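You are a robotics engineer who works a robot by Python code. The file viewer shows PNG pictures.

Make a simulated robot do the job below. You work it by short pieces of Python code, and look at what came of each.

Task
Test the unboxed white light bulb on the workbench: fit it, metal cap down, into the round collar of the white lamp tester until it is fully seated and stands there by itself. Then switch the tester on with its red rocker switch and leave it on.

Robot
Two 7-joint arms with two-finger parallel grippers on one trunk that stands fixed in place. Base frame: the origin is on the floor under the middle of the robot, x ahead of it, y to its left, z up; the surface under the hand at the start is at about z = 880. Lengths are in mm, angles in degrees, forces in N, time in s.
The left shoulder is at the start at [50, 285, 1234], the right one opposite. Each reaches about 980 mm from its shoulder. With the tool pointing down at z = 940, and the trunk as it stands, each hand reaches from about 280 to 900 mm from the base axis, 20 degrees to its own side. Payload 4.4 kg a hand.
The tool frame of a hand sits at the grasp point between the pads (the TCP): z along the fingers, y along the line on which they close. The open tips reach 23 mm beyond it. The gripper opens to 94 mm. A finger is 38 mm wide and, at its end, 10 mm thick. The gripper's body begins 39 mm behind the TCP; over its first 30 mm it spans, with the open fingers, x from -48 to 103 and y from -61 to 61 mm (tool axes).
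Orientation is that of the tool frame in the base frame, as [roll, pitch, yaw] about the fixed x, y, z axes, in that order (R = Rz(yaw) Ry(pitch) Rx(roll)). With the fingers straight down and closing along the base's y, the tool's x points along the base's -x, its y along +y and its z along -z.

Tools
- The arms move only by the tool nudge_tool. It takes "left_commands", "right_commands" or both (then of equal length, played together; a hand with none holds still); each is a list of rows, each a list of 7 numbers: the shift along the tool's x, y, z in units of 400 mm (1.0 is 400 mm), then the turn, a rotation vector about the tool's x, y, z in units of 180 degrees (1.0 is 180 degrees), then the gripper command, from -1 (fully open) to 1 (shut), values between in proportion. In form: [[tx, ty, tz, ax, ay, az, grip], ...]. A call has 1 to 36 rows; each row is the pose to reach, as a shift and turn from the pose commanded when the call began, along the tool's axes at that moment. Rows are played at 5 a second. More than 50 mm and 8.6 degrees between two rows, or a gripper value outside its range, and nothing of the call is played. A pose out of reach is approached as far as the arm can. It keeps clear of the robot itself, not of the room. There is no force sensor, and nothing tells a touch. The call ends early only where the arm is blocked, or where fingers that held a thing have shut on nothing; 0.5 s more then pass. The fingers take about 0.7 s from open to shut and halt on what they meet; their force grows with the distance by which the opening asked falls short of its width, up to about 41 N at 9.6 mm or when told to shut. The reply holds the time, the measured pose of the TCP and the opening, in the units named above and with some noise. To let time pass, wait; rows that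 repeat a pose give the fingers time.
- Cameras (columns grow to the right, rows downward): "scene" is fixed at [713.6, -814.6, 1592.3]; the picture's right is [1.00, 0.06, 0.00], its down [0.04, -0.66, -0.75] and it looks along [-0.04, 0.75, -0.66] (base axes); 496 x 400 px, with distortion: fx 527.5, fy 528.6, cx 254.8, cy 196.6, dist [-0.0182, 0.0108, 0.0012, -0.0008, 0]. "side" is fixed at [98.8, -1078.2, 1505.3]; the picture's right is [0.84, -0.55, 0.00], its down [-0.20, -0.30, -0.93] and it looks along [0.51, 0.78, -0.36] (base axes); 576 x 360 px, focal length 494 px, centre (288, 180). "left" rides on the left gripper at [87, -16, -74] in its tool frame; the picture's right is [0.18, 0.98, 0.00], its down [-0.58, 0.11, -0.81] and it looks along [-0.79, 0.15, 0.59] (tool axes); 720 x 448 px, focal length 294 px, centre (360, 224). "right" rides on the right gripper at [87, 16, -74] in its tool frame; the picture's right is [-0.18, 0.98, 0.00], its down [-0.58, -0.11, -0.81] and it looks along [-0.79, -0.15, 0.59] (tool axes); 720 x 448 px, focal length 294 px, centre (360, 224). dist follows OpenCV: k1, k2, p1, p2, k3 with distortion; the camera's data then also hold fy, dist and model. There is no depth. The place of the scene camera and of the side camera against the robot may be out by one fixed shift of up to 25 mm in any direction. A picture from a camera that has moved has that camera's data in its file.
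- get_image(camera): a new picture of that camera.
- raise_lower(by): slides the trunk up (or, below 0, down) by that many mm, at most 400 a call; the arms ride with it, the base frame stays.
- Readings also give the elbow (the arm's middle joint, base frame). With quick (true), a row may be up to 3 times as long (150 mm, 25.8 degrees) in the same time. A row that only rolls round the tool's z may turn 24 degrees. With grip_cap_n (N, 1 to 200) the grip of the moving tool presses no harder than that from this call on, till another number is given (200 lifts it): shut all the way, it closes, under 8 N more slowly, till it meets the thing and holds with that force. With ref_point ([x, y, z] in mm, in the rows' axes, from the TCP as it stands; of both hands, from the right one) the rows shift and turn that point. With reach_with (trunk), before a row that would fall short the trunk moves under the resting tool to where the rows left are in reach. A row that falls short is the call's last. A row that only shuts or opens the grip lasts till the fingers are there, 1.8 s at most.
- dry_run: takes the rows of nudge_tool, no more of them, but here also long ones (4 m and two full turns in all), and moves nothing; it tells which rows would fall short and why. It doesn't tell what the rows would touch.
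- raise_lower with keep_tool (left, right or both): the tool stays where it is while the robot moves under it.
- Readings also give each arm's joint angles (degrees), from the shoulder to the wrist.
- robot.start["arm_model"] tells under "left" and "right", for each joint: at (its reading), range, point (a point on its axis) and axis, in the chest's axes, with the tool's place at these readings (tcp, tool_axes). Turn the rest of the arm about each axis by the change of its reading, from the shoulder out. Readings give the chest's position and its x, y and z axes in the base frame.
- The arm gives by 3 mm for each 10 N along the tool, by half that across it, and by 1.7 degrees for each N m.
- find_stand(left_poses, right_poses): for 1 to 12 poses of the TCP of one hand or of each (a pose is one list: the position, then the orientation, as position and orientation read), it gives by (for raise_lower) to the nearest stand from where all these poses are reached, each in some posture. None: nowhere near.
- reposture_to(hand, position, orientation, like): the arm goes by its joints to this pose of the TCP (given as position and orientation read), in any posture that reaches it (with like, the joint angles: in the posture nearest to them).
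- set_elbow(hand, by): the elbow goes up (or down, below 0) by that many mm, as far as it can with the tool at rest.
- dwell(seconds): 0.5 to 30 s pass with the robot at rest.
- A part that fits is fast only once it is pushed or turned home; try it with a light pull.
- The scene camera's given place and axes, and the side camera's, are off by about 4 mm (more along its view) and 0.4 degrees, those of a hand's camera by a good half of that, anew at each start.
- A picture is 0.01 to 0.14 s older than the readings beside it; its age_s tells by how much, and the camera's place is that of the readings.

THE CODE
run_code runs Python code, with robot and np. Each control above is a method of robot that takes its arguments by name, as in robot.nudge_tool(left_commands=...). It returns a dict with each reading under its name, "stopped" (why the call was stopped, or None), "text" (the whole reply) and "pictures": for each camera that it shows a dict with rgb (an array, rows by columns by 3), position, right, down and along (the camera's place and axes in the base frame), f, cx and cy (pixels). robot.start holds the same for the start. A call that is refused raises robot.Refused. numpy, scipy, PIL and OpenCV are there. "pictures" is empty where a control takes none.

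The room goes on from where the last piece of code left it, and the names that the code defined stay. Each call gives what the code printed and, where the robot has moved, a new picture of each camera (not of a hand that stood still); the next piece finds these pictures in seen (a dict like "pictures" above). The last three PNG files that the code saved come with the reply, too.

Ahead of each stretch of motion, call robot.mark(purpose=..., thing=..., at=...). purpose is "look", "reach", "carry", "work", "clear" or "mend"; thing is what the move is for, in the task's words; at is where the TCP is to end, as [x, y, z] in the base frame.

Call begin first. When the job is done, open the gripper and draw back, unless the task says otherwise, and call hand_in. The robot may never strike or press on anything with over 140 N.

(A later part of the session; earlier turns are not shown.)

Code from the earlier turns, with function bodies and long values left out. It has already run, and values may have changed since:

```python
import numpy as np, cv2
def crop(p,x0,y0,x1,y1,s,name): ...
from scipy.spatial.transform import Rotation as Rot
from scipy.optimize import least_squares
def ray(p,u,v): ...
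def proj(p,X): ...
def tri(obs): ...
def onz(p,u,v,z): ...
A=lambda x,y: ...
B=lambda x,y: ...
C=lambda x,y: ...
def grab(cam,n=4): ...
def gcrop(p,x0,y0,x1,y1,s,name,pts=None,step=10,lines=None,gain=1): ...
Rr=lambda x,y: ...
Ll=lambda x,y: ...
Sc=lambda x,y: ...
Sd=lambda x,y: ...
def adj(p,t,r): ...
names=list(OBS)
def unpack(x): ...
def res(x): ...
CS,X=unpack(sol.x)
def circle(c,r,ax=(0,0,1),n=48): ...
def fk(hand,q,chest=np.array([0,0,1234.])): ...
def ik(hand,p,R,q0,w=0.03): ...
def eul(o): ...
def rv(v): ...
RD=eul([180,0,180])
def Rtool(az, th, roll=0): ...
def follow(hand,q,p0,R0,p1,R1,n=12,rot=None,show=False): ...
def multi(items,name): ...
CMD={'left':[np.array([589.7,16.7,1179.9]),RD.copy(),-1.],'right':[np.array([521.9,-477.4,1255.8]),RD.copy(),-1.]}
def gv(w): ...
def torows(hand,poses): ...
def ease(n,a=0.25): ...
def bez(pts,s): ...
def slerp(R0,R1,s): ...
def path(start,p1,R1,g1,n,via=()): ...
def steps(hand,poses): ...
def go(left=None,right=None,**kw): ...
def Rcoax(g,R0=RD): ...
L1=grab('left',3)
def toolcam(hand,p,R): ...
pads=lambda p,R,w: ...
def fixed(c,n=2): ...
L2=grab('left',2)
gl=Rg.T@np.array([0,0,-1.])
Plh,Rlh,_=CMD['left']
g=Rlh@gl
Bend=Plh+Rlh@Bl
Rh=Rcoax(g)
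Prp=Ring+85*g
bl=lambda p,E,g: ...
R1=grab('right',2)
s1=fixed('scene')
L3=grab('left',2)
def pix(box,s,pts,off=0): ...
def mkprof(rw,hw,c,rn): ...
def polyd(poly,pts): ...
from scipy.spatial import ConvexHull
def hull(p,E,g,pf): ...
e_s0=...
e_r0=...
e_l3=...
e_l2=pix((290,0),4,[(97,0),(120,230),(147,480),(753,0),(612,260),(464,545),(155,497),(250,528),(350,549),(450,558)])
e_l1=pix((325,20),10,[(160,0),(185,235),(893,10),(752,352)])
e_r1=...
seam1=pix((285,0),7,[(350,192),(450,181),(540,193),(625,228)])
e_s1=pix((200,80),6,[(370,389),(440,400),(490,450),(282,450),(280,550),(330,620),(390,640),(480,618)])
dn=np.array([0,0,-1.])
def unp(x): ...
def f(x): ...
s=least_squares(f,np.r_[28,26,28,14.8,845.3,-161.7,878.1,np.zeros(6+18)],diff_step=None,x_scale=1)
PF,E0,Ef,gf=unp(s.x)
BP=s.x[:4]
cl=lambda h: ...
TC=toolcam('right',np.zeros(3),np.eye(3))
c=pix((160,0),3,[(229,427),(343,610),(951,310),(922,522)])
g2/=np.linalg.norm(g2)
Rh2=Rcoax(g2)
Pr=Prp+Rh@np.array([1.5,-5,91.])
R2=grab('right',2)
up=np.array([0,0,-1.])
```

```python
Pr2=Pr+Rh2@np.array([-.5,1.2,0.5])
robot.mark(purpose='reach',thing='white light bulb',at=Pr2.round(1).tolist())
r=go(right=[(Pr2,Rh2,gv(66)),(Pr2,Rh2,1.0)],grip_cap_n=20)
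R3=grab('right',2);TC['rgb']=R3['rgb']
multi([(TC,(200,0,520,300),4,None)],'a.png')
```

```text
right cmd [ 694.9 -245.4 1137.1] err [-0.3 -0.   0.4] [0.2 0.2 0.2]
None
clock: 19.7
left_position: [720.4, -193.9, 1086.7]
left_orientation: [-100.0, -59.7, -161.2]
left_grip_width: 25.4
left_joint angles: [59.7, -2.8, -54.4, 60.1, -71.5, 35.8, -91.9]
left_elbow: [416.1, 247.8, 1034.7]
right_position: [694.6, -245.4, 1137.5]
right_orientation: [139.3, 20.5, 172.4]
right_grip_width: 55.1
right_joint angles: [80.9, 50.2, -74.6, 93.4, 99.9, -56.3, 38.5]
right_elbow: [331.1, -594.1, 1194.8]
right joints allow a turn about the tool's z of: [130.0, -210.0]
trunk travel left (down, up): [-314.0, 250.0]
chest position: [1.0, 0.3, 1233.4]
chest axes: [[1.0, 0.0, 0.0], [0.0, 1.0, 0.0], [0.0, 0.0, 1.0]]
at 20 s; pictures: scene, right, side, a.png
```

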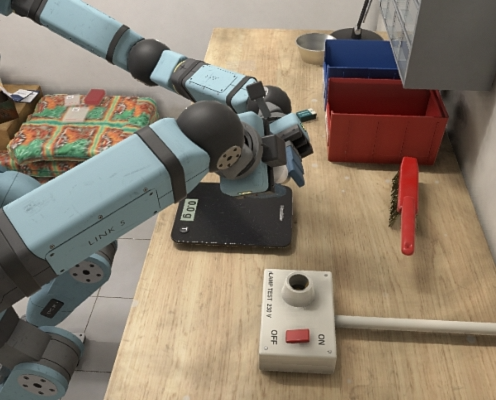

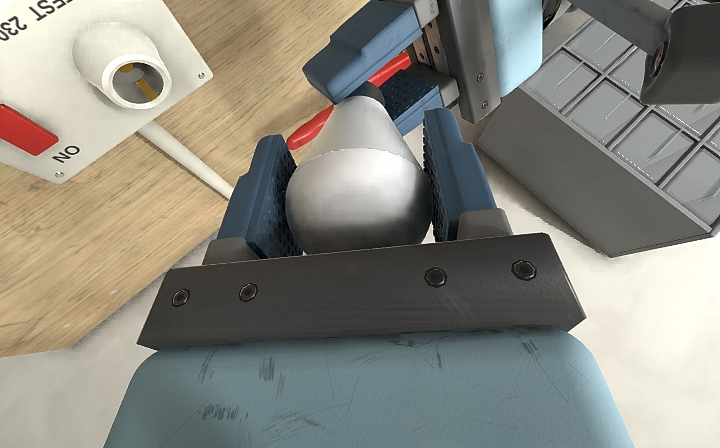

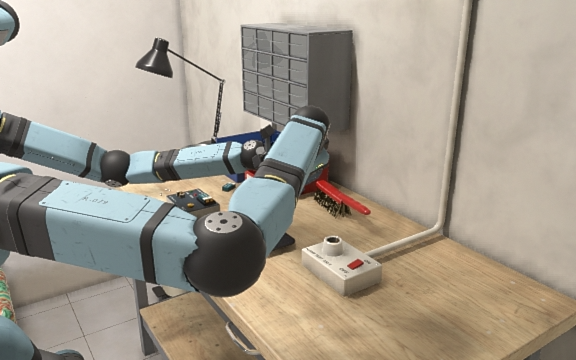

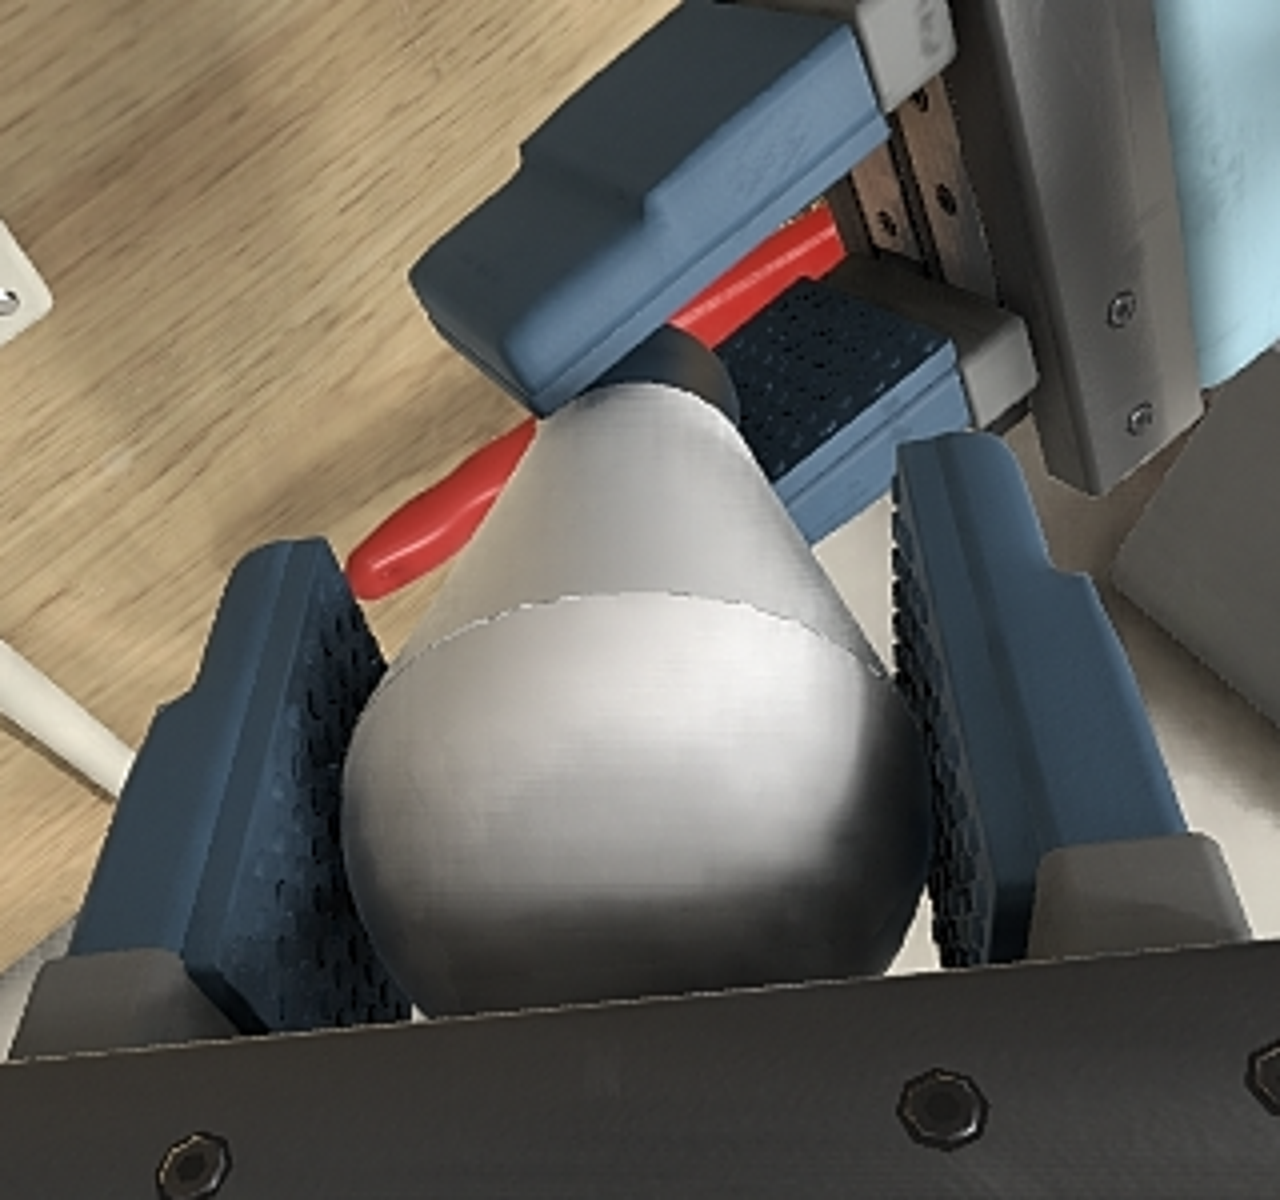

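```python
p0,R0,_=CMD['left'];Pb=p0-125*R0[:,2]
ps=[(p0,R0,gv(60))]+path([p0,R0,gv(60)],Pb,R0,-1.,7)
print(robot.dry_run(left_commands=torows('left',ps))['text'])
robot.mark(purpose='clear',thing='white light bulb',at=Pb.round(1).tolist())
r=go(left=ps)
R4=grab('right',2)
multi([(R4,(260,50,460,270),5,None)],'a.png')
multi([(R4,(0,0,240,200),5,None)],'b.png')
```

```text
every row is in reach
left cmd [ 698.4  -72.4 1095.9] err [-0.6  1.2 -0.3] [0.2 0.1 0.4]
None
clock: 22.2
left_position: [697.8, -71.2, 1095.6]
left_orientation: [-100.3, -59.7, -160.7]
left_grip_width: 92.3
left_joint angles: [55.4, 12.8, -52.2, 78.1, -72.2, 38.6, -85.1]
left_elbow: [395.9, 361.5, 1011.1]
right_position: [694.9, -245.3, 1137.2]
right_orientation: [139.3, 20.4, 172.4]
right_grip_width: 55.1
right_joint angles: [80.8, 50.2, -74.6, 93.4, 99.9, -56.3, 38.5]
right_elbow: [331.1, -594.1, 1194.8]
left joints allow a turn about the tool's z of: [90.0, -340.0]
trunk travel left (down, up): [-314.0, 250.0]
chest position: [1.2, 0.3, 1233.7]
chest axes: [[1.0, 0.0001, -0.0002], [-0.0001, 1.0, 0.0], [0.0002, 0.0, 1.0]]
at 22 s; pictures: scene, left, side, a.png, b.png
```

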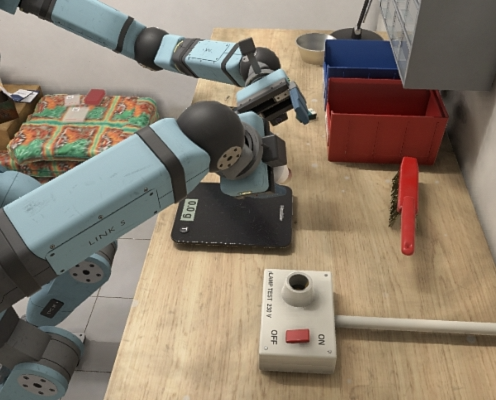

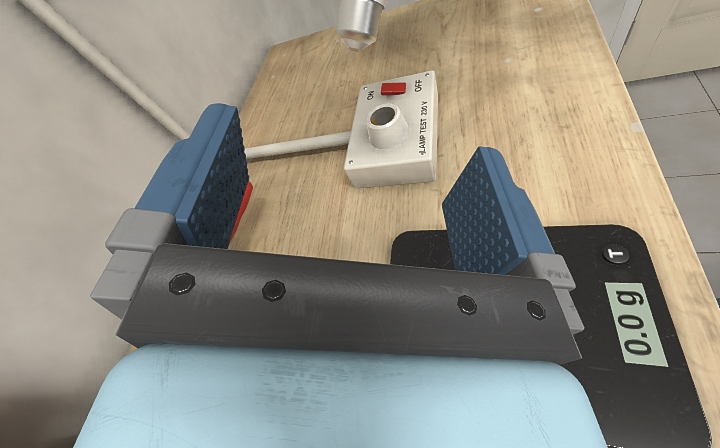

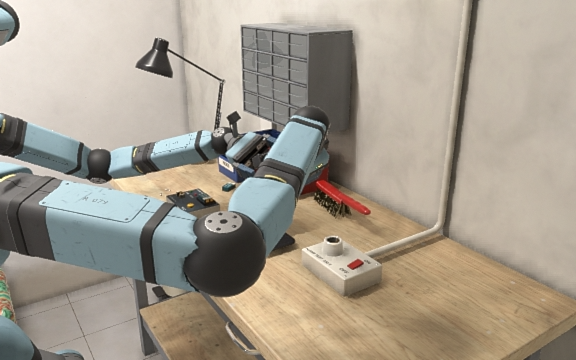

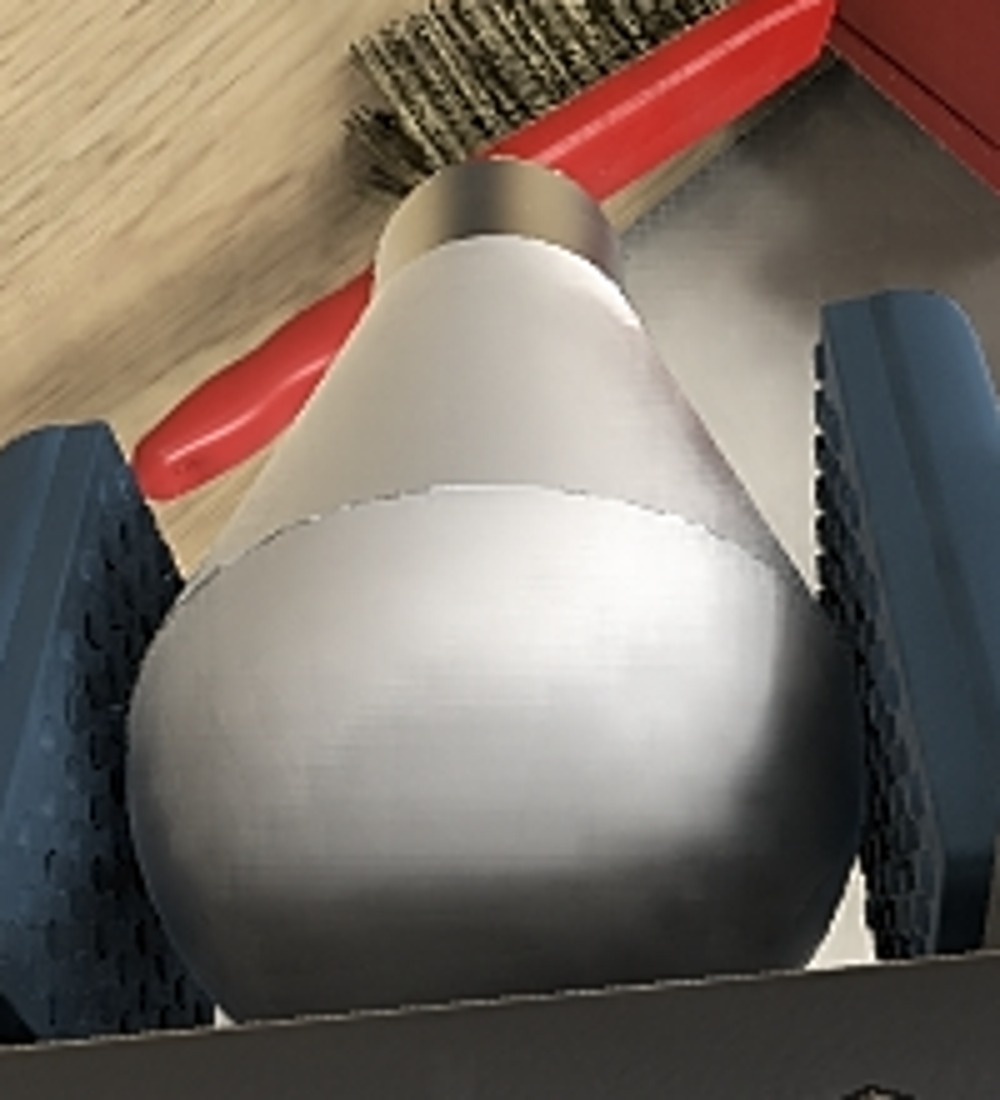

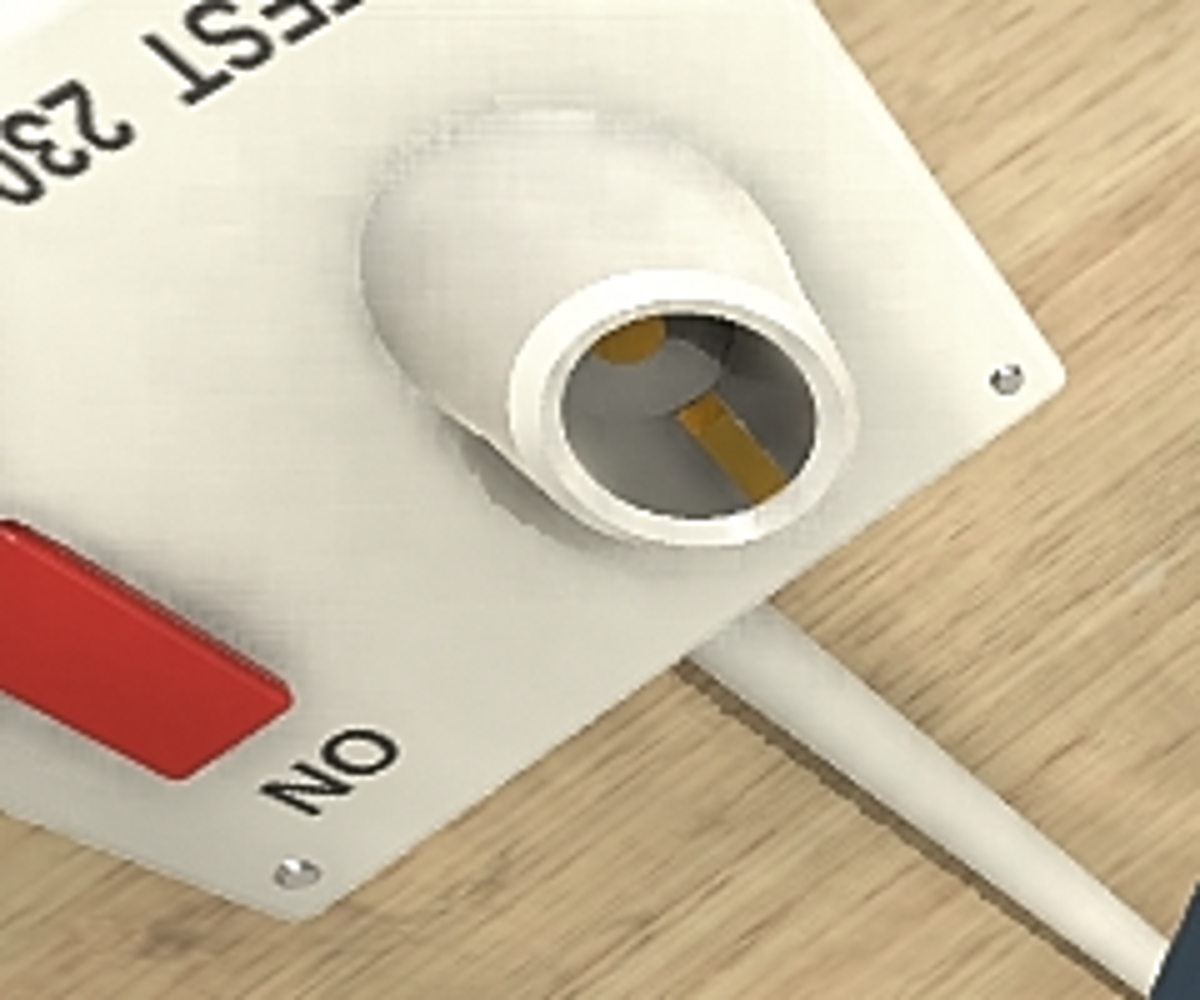

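```python
T4=toolcam('right',Pr2,Rh2);T4['rgb']=R4['rgb']
for cam in(T4,R4):
    for n,(u,v),z in[('screw_on',(297,873),922.9),('screw_far',(1006,379),922.9)]:
        print(n,onz(cam,u/5-.5,v/5-.5,z),X[names.index(n)].round(1))
    e=pix((0,0),5,[(562,410),(590,345),(680,313),(770,343),(817,425),(787,485),(700,519),(610,490)])
    W=np.array([onz(cam,u,v,950.5) for u,v in e])
    s=least_squares(lambda x:np.linalg.norm(W[:,:2]-x[:2],axis=1)-x[2],[746,-290,15]);print(s.x,s.fun.round(1))
    for z in(930,925,922,918):print(z,onz(cam,625/5-.5,330/5-.5,z),[round(np.linalg.norm(onz(cam,u/5-.5,v/5-.5,z)[:2]-s.x[:2]),1) for u,v in[(722,365),(680,407),(620,415)]])
e4=pix((260,50),5,[(128,770),(140,670),(180,598),(260,480),(330,370),(385,292),(440,246),(500,234),(560,250),(620,295),(680,395),(760,510),(820,600),(866,760),(845,900),(812,962),(160,910),(220,1005)])
seam4=pix((260,50),5,[(220,565),(320,518),(480,485),(600,496),(700,525),(780,568)])
cap4=pix((260,50),5,[(377,260),(395,205),(440,168),(500,156),(560,172),(605,215),(622,260)])
def fitbulb(cam,e,seam,cap):
    def un(x):
        gg=np.array([x[3],x[4],-1.]);gg/=np.linalg.norm(gg);return x[:3]+BP[1]*gg,gg
    def f(x):
        E,gg=un(x)
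        return np.r_[polyd(hull(cam,E,gg,PF),e),polyd(hull(cam,E,gg,[(BP[1]+x[5],BP[0])]),seam),polyd(hull(cam,E,gg,[(80,13.2),(97+x[6],13.2)]),cap),x[5]*.3,x[6]*.6]
    s=least_squares(f,[2,0,-2,0,0,0,0]);print(s.x.round(3),s.cost);return un(s.x)
Eb,gb=fitbulb(TC,e4,seam4,cap4);print('cap end centre',Eb-97*gb,'tip',Eb-105.5*gb)
```

```text
screw_on [ 793.2 -388.6  922.9] [ 790.8 -390.5  922.9]
screw_far [ 793.  -249.4  922.9] [ 791.  -251.   922.9]
[ 748.86340614 -288.97600968   15.19346392] [ 0.   0.1  0.  -0.2  0.1 -0.1  0.2 -0.2]
930 [ 748.4 -288.6  930. ] [np.float64(12.6), np.float64(12.5), np.float64(12.5)]
925 [ 751.8 -289.1  925. ] [np.float64(15.7), np.float64(16.3), np.float64(15.6)]
922 [ 753.9 -289.4  922. ] [np.float64(17.6), np.float64(18.5), np.float64(17.6)]
918 [ 756.6 -289.7  918. ] [np.float64(20.3), np.float64(21.4), np.float64(20.2)]
screw_on [ 793.7 -386.7  922.9] [ 790.8 -390.5  922.9]
screw_far [ 793.9 -247.3  922.9] [ 791.  -251.   922.9]
[ 749.62541177 -287.18906416   15.24640568] [-0.   0.2  0.1 -0.2  0.2 -0.1  0.1 -0.2]
930 [ 749.1 -286.8  930. ] [np.float64(12.6), np.float64(12.5), np.float64(12.4)]
925 [ 752.5 -287.2  925. ] [np.float64(15.6), np.float64(16.2), np.float64(15.4)]
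922 [ 754.6 -287.5  922. ] [np.float64(17.6), np.float64(18.4), np.float64(17.4)]
918 [ 757.3 -287.8  918. ] [np.float64(20.3), np.float64(21.3), np.float64(20.1)]
[ 1.228 -0.286  0.025  0.023  0.007 -0.841  0.38 ] 2.5032971225207574
cap end centre [-0.3833151  -0.74260944 70.05142933] tip [-0.57889395 -0.79796541 78.54899867]
at 22 s; pictures: none, as the robot has not moved
```

```python
ax=np.cross(RD@gb,[0,0,1]);Ri=Rot.from_rotvec(ax*0.8).as_matrix()@RD
capc=Eb-97*gb
Phov=np.array([747,-289.7,951.5+12+8.5])-Ri@capc
ps=path(CMD['right'],Phov,Ri,1.0,10,via=[Phov+[0,0,50]])
print(Phov,steps('right',ps),[round((p+R@(Eb-105.5*gb))[2]) for p,R,_ in ps])
d=robot.dry_run(right_commands=torows('right',ps+[(Phov-[0,0,42],Ri,1)]))['text'];print(d)
if 'every row' in d:
    robot.mark(purpose='carry',thing='white light bulb',at=(Phov-[0,0,36]).round(1).tolist())
    r=go(right=ps)
    R5=grab('right',3);L5=grab('left',3);s1=fixed('scene',3);s2=fixed('side',3)
    multi([(R5,(270,0,450,160),6,None)],'a.png')
    multi([(L5,(340,20,430,160),7,None)],'b.png')
    multi([(s1,(270,230,330,315),11,None),(s2,(305,185,365,265),11,None)],'c.png')
```

```text
[ 747.90617296 -289.32236286 1042.04953527] (np.float64(18.1), np.float64(5.7)) [1076, 1065, 1049, 1033, 1018, 1003, 989, 976, 967, 964]
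every row is in reach
right cmd [ 747.9 -289.3 1042. ] err [ 0.8 -0.3  0.3] [-0.1  0.   0.1]
None
clock: 24.6
left_position: [697.7, -71.4, 1095.7]
left_orientation: [-100.3, -59.7, -160.8]
left_grip_width: 92.3
left_joint angles: [55.4, 12.8, -52.2, 78.1, -72.1, 38.6, -85.2]
left_elbow: [395.9, 361.5, 1011.1]
right_position: [748.7, -289.6, 1042.3]
right_orientation: [179.8, -1.1, -179.9]
right_grip_width: 55.1
right_joint angles: [88.0, 33.6, -91.0, 68.2, 90.0, -88.4, 34.5]
right_elbow: [412.1, -500.9, 1222.3]
right joints allow a turn about the tool's z of: [130.0, -200.0]
trunk travel left (down, up): [-314.0, 250.0]
chest position: [1.0, 0.3, 1234.2]
chest axes: [[1.0, 0.0001, 0.0], [-0.0001, 1.0, 0.0], [0.0, 0.0, 1.0]]
at 25 s; pictures: scene, right, side, a.png, b.png, c.png
```

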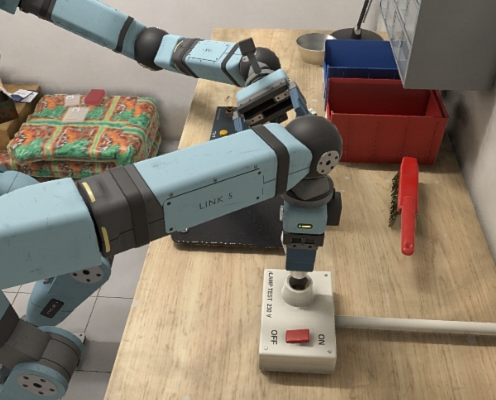

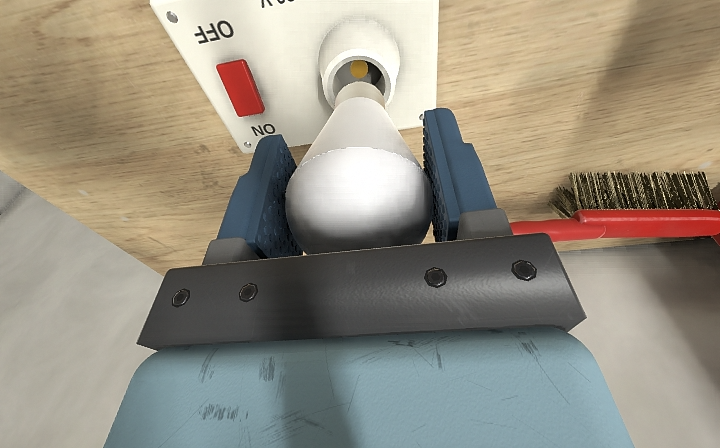

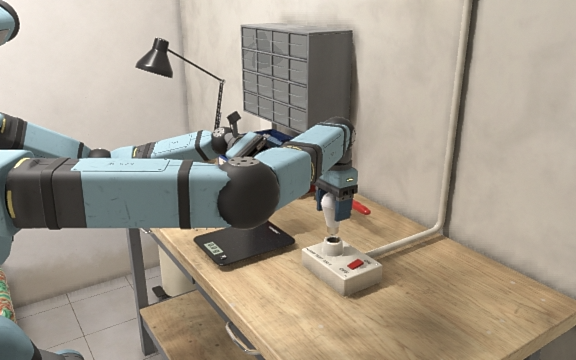

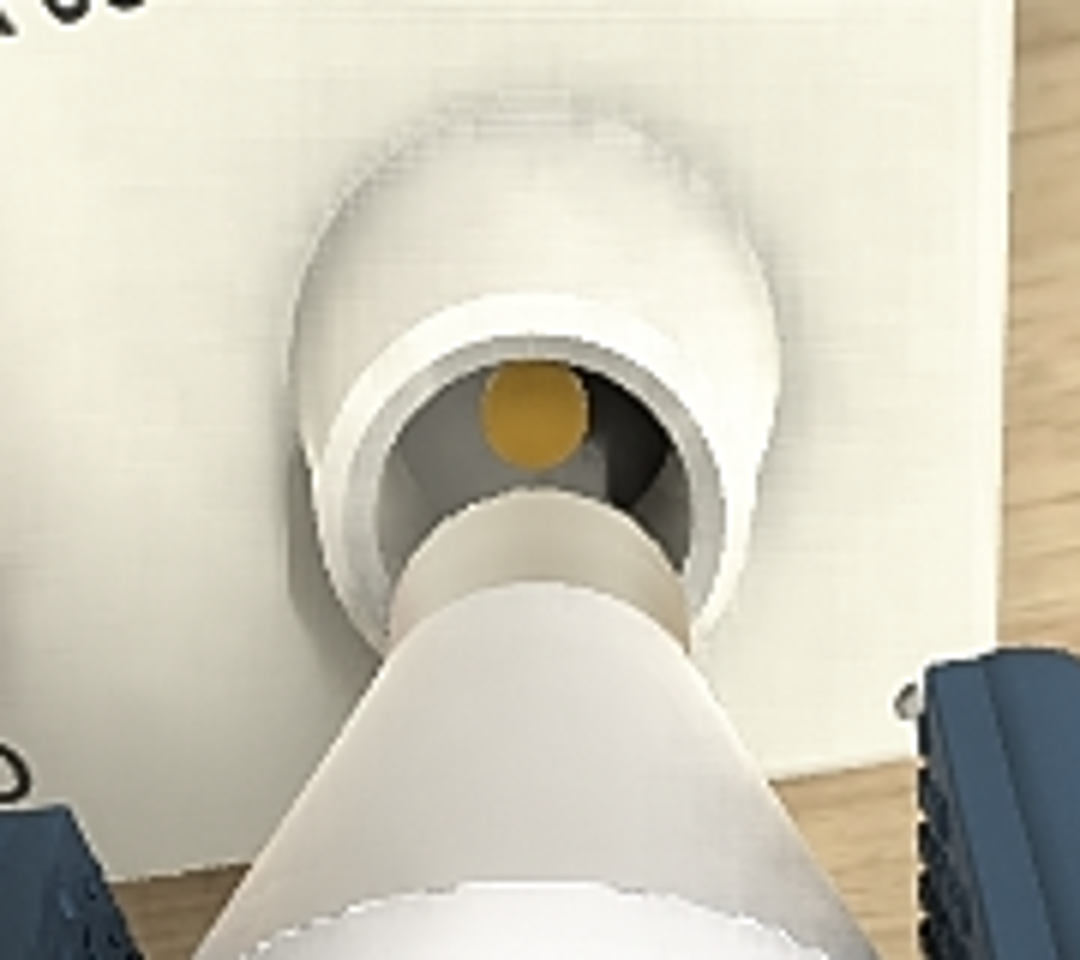

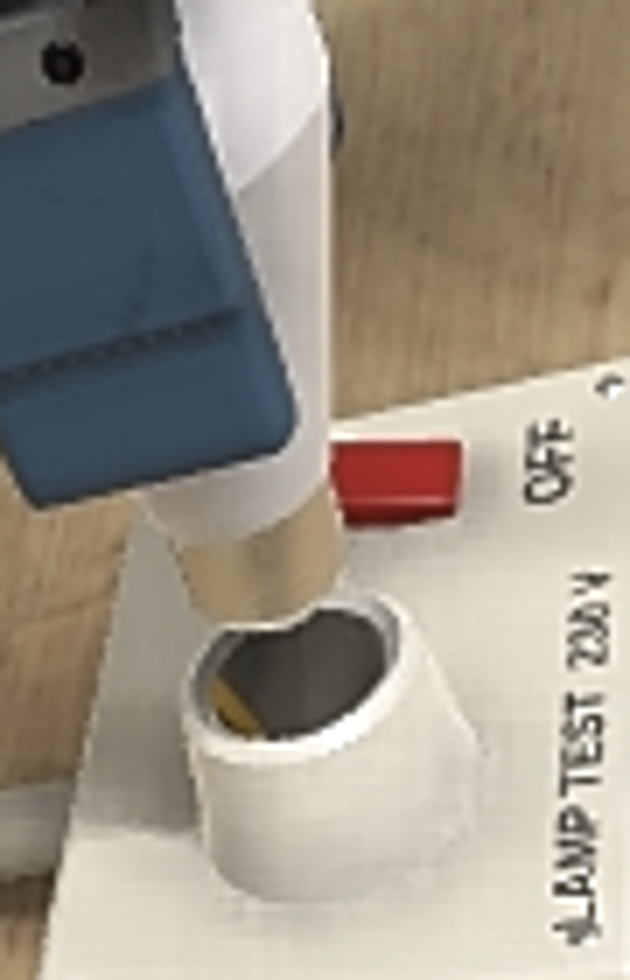

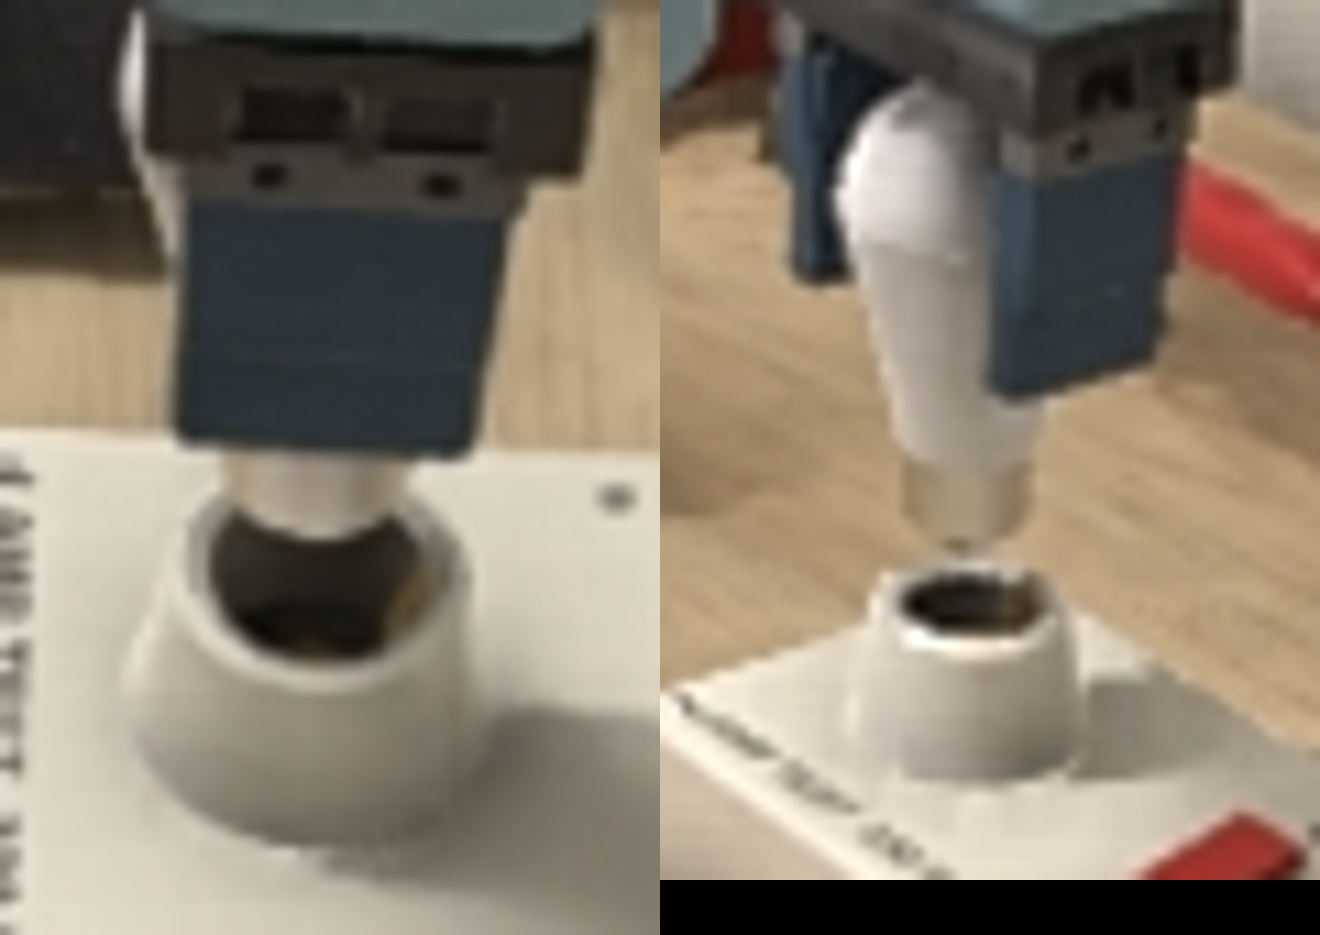

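```python
T5=toolcam('right',Phov,Ri);T5['rgb']=R5['rgb']
D=[(T5,pix((270,0),6,[(376,530),(392,450),(450,383),(535,358),(620,383),(675,450),(692,520),(686,570)]),pix((270,0),6,[(394,600),(415,548),(470,503),(540,487),(610,505),(665,560),(686,610)])),
(L5,pix((340,20),7,[(208,693),(222,655),(330,606),(370,615),(389,650),(370,692),(320,727),(265,740),(225,727)]),pix((340,20),7,[(176,545),(194,600),(235,623),(290,616),(330,590),(346,555),(333,495)])),
(s1,pix((270,230),11,[(207,570),(232,630),(310,660),(385,642),(426,585),(222,525),(412,535)]),pix((270,230),11,[(224,470),(245,513),(312,540),(385,520),(409,475)])),
(s2,pix((305,185),11,[(897,605),(925,578),(970,571),(1044,603),(1020,628),(970,637),(920,628)],660),pix((305,185),11,[(903,470),(903,505),(1030,470),(1028,510)],660))]
C0=np.array([745.6,-290.6,950.5]);upz=np.array([0,0,1.])
def f(x):
    o=[]
    for i,(cam,b,c) in enumerate(D):
        q=adj(cam,x[5+3*i:8+3*i],np.zeros(3))
        o+=[polyd(hull(q,C0,upz,[(0,x[3])]),b)/.3,polyd(hull(q,C0+x[:3],upz,[(0,x[4]),(-17,x[4]),(8,4.5)]),c)/.3,x[5+3*i:8+3*i]/3]
    return np.concatenate(o+[[(x[4]-13.1)/.2]])
s=least_squares(f,np.r_[0,0,20,15.2,13.2,np.zeros(12)]);print(s.x[:5].round(2),s.x[5:].reshape(-1,3).round(1),s.cost)
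off=s.x[:3];t5=s.x[5:8]
q=adj(T5,t5,np.zeros(3))
for z in(932,930,928,926):print(z,onz(q,270+535/6-.5,412/6-.5,z))
```

```text
[-1.55  0.62 21.8  15.44 13.04] [[-2.8 -0.3  0.6]
 [-4.8 -1.2 -6.5]
 [-0.4 -1.   1.3]
 [-0.3 -0.7 -0.6]] 24.246734085515197
932 [ 743.3 -290.1  932. ]
930 [ 744.2 -290.3  930. ]
928 [ 745.1 -290.5  928. ]
926 [ 746.  -290.6  926. ]
at 25 s; pictures: none, as the robot has not moved
```

```python
Pc=Phov+[1.5,-0.6,0]
ps=[(Pc-[0,0,d],Ri,1.0) for d in(3,9,15,20,24,28,31.5,34,36,37.5)]
robot.mark(purpose='carry',thing='white light bulb',at=ps[-1][0].round(1).tolist())
r=go(right=ps)
def look3():
    global R6,L6,s1,s2
    R6=grab('right',2);L6=grab('left',2);s1=fixed('scene',2);s2=fixed('side',3)
    multi([(R6,(270,0,450,160),6,None)],'a.png')
    multi([(L6,(340,20,430,160),7,None)],'b.png')
    multi([(s1,(270,230,330,315),11,None),(s2,(305,185,365,265),11,None)],'c.png')
look3()
```

```text
right cmd [ 749.4 -289.9 1004.5] err [-0.3 -1.5  0.8] [ 0.  -0.1  0.1]
None
clock: 26.9
left_position: [697.4, -71.4, 1095.8]
left_orientation: [-100.3, -59.7, -160.8]
left_grip_width: 92.3
left_joint angles: [55.4, 12.8, -52.2, 78.1, -72.1, 38.6, -85.2]
left_elbow: [395.9, 361.5, 1011.1]
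right_position: [749.1, -291.4, 1005.3]
right_orientation: [179.7, -1.0, -179.9]
right_grip_width: 55.1
right_joint angles: [85.1, 33.1, -91.0, 67.0, 88.5, -85.8, 33.9]
right_elbow: [410.4, -500.1, 1201.8]
right joints allow a turn about the tool's z of: [130.0, -200.0]
trunk travel left (down, up): [-314.0, 250.0]
chest position: [0.7, 0.4, 1234.2]
chest axes: [[1.0, 0.0, 0.0003], [0.0, 1.0, -0.0001], [-0.0003, 0.0001, 1.0]]
at 27 s; pictures: scene, right, side, a.png, b.png, c.png
```

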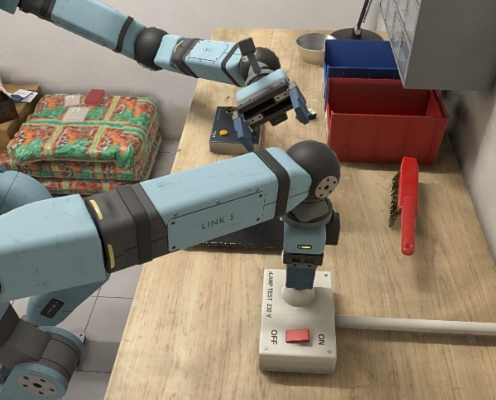

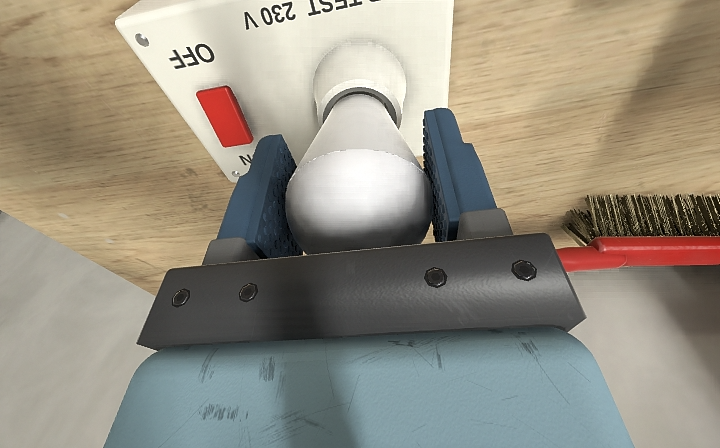

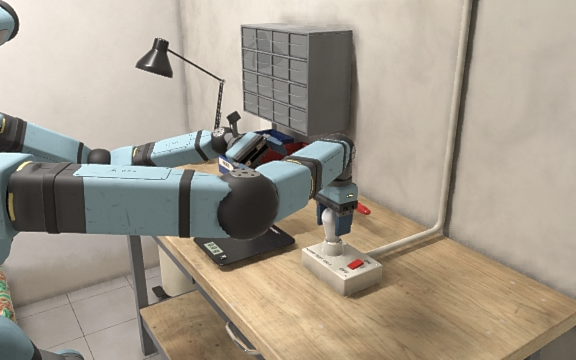

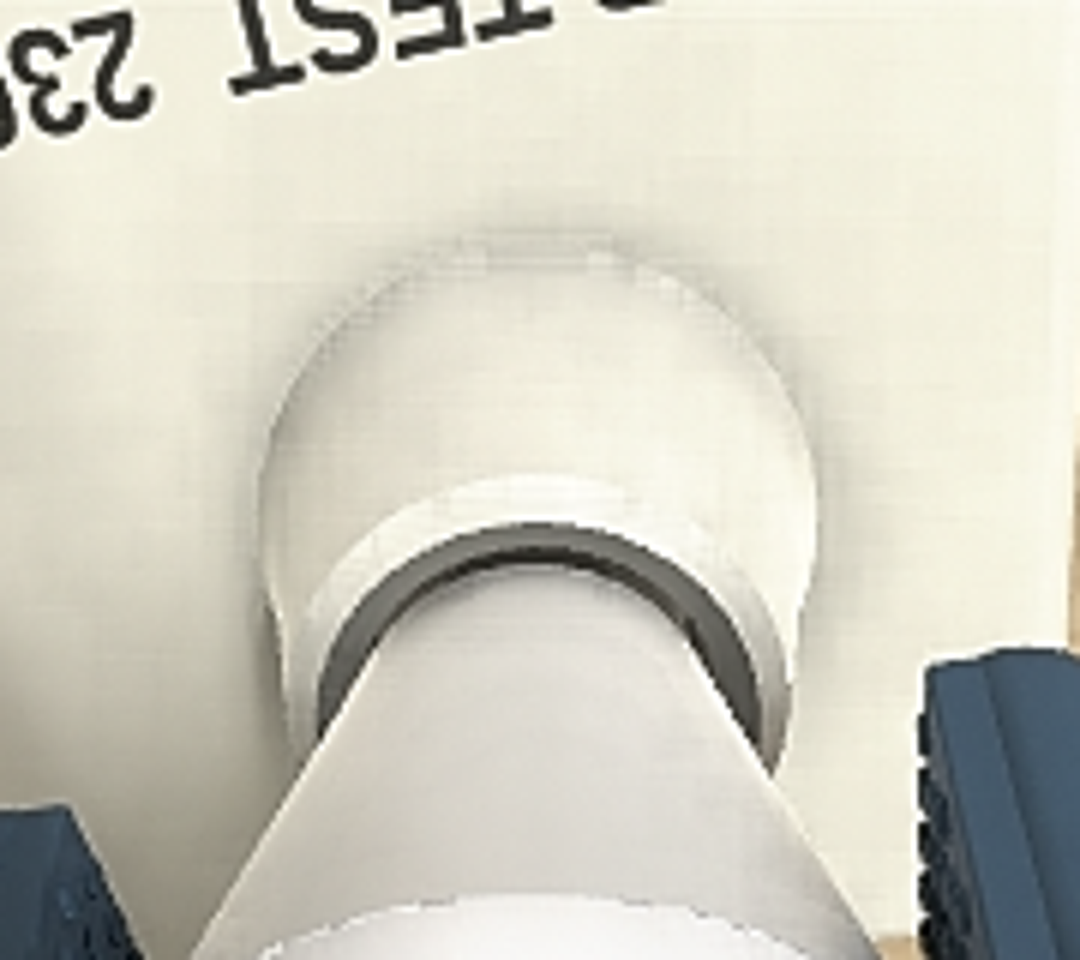

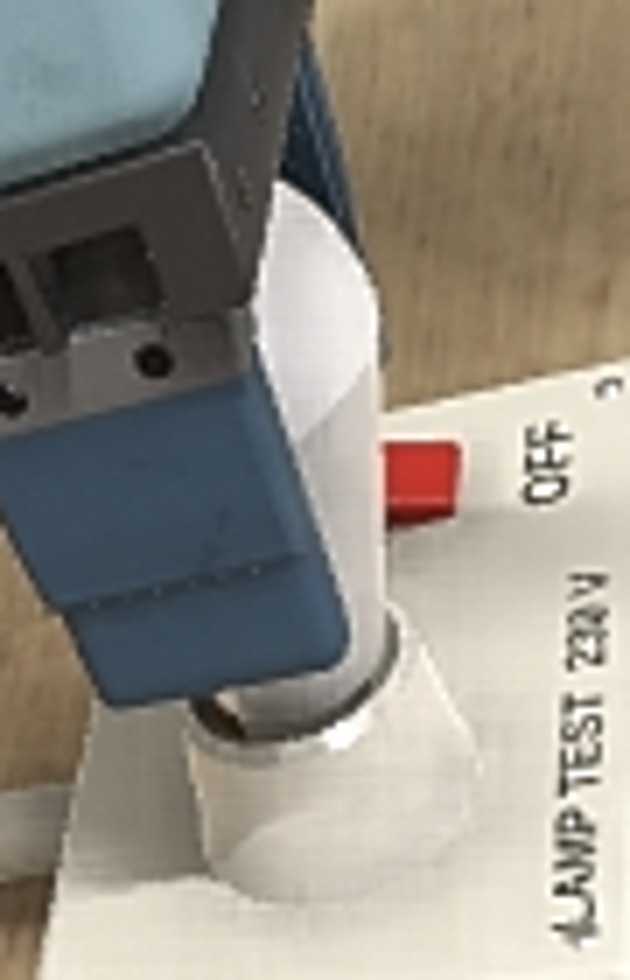

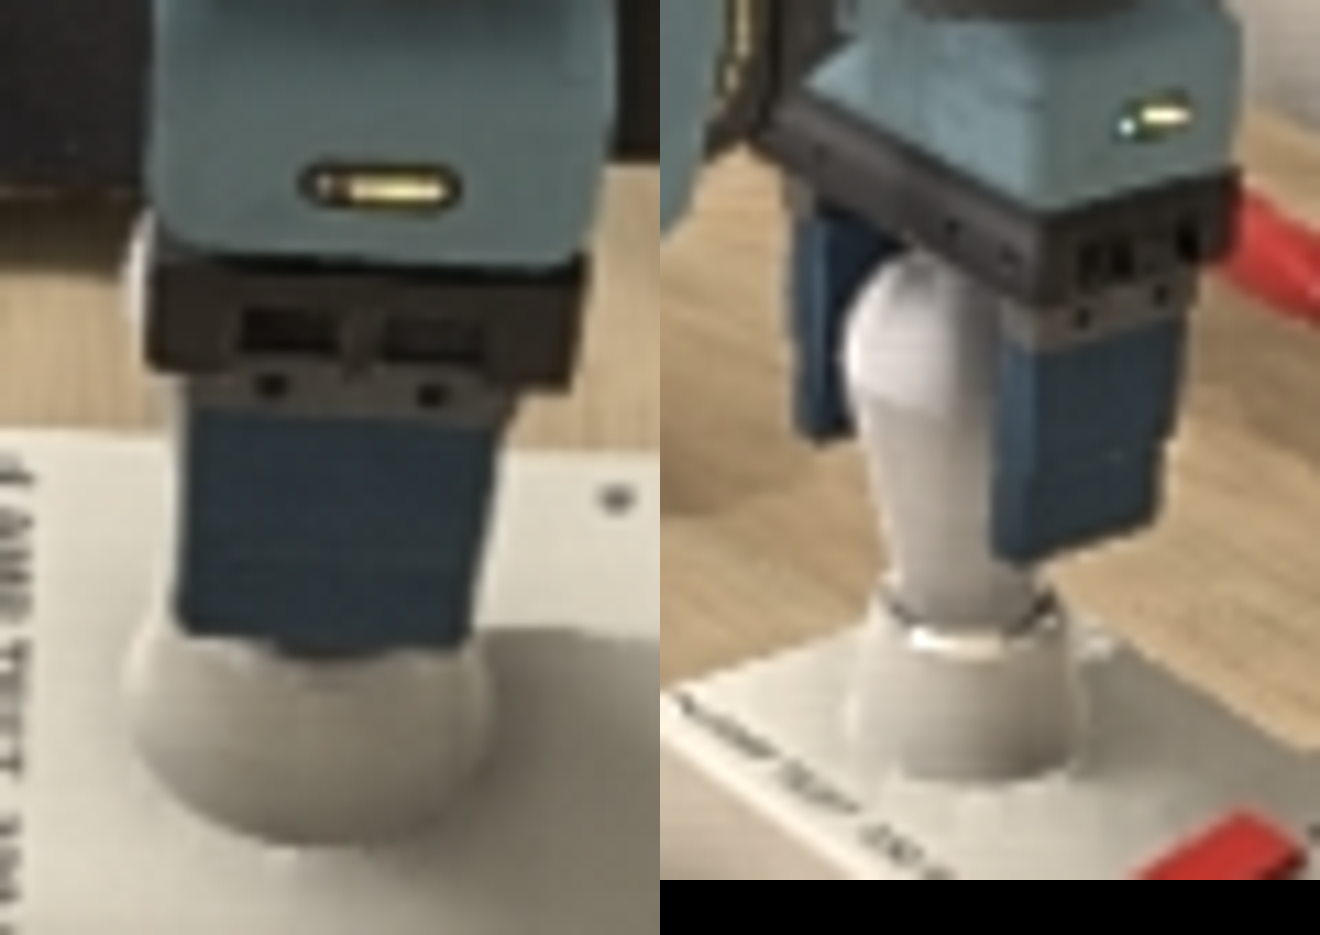

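```python
Ra=R6
Pd=CMD['right'][0].copy()
ps=[(Pd+[-0.5,0.2,-1.5],Ri,1.0),(Pd+[-1,0.4,-3],Ri,1.0),(Pd+[-1,0.4,-4],Ri,1.0)]
robot.mark(purpose='work',thing='white light bulb',at=ps[-1][0].round(1).tolist())
r=go(right=ps)
look3()
print(Ra['position'],R6['position'])
```

```text
right cmd [ 748.4 -289.5 1000.5] err [-0.3 -0.9  4.6] [-0.2 -0.3  0. ]
None
clock: 27.7
left_position: [697.6, -72.2, 1096.5]
left_orientation: [-100.4, -59.5, -160.9]
left_grip_width: 92.3
left_joint angles: [55.4, 12.8, -52.2, 78.1, -72.1, 38.6, -85.3]
left_elbow: [398.4, 362.0, 1009.1]
right_position: [748.1, -290.4, 1005.1]
right_orientation: [179.9, -0.8, -180.0]
right_grip_width: 55.1
right_joint angles: [85.0, 33.1, -91.0, 67.1, 88.2, -85.6, 34.1]
right_elbow: [411.3, -492.8, 1204.0]
right joints allow a turn about the tool's z of: [130.0, -200.0]
trunk travel left (down, up): [-314.0, 250.0]
chest position: [-0.1, -0.2, 1235.9]
chest axes: [[1.0, 0.0, 0.0007], [0.0, 1.0, -0.0001], [-0.0007, 0.0001, 1.0]]
[ 663.4 -273.8 1081.9] [ 664.1 -271.9 1080.8]
at 28 s; pictures: scene, side, a.png, b.png, c.png
```

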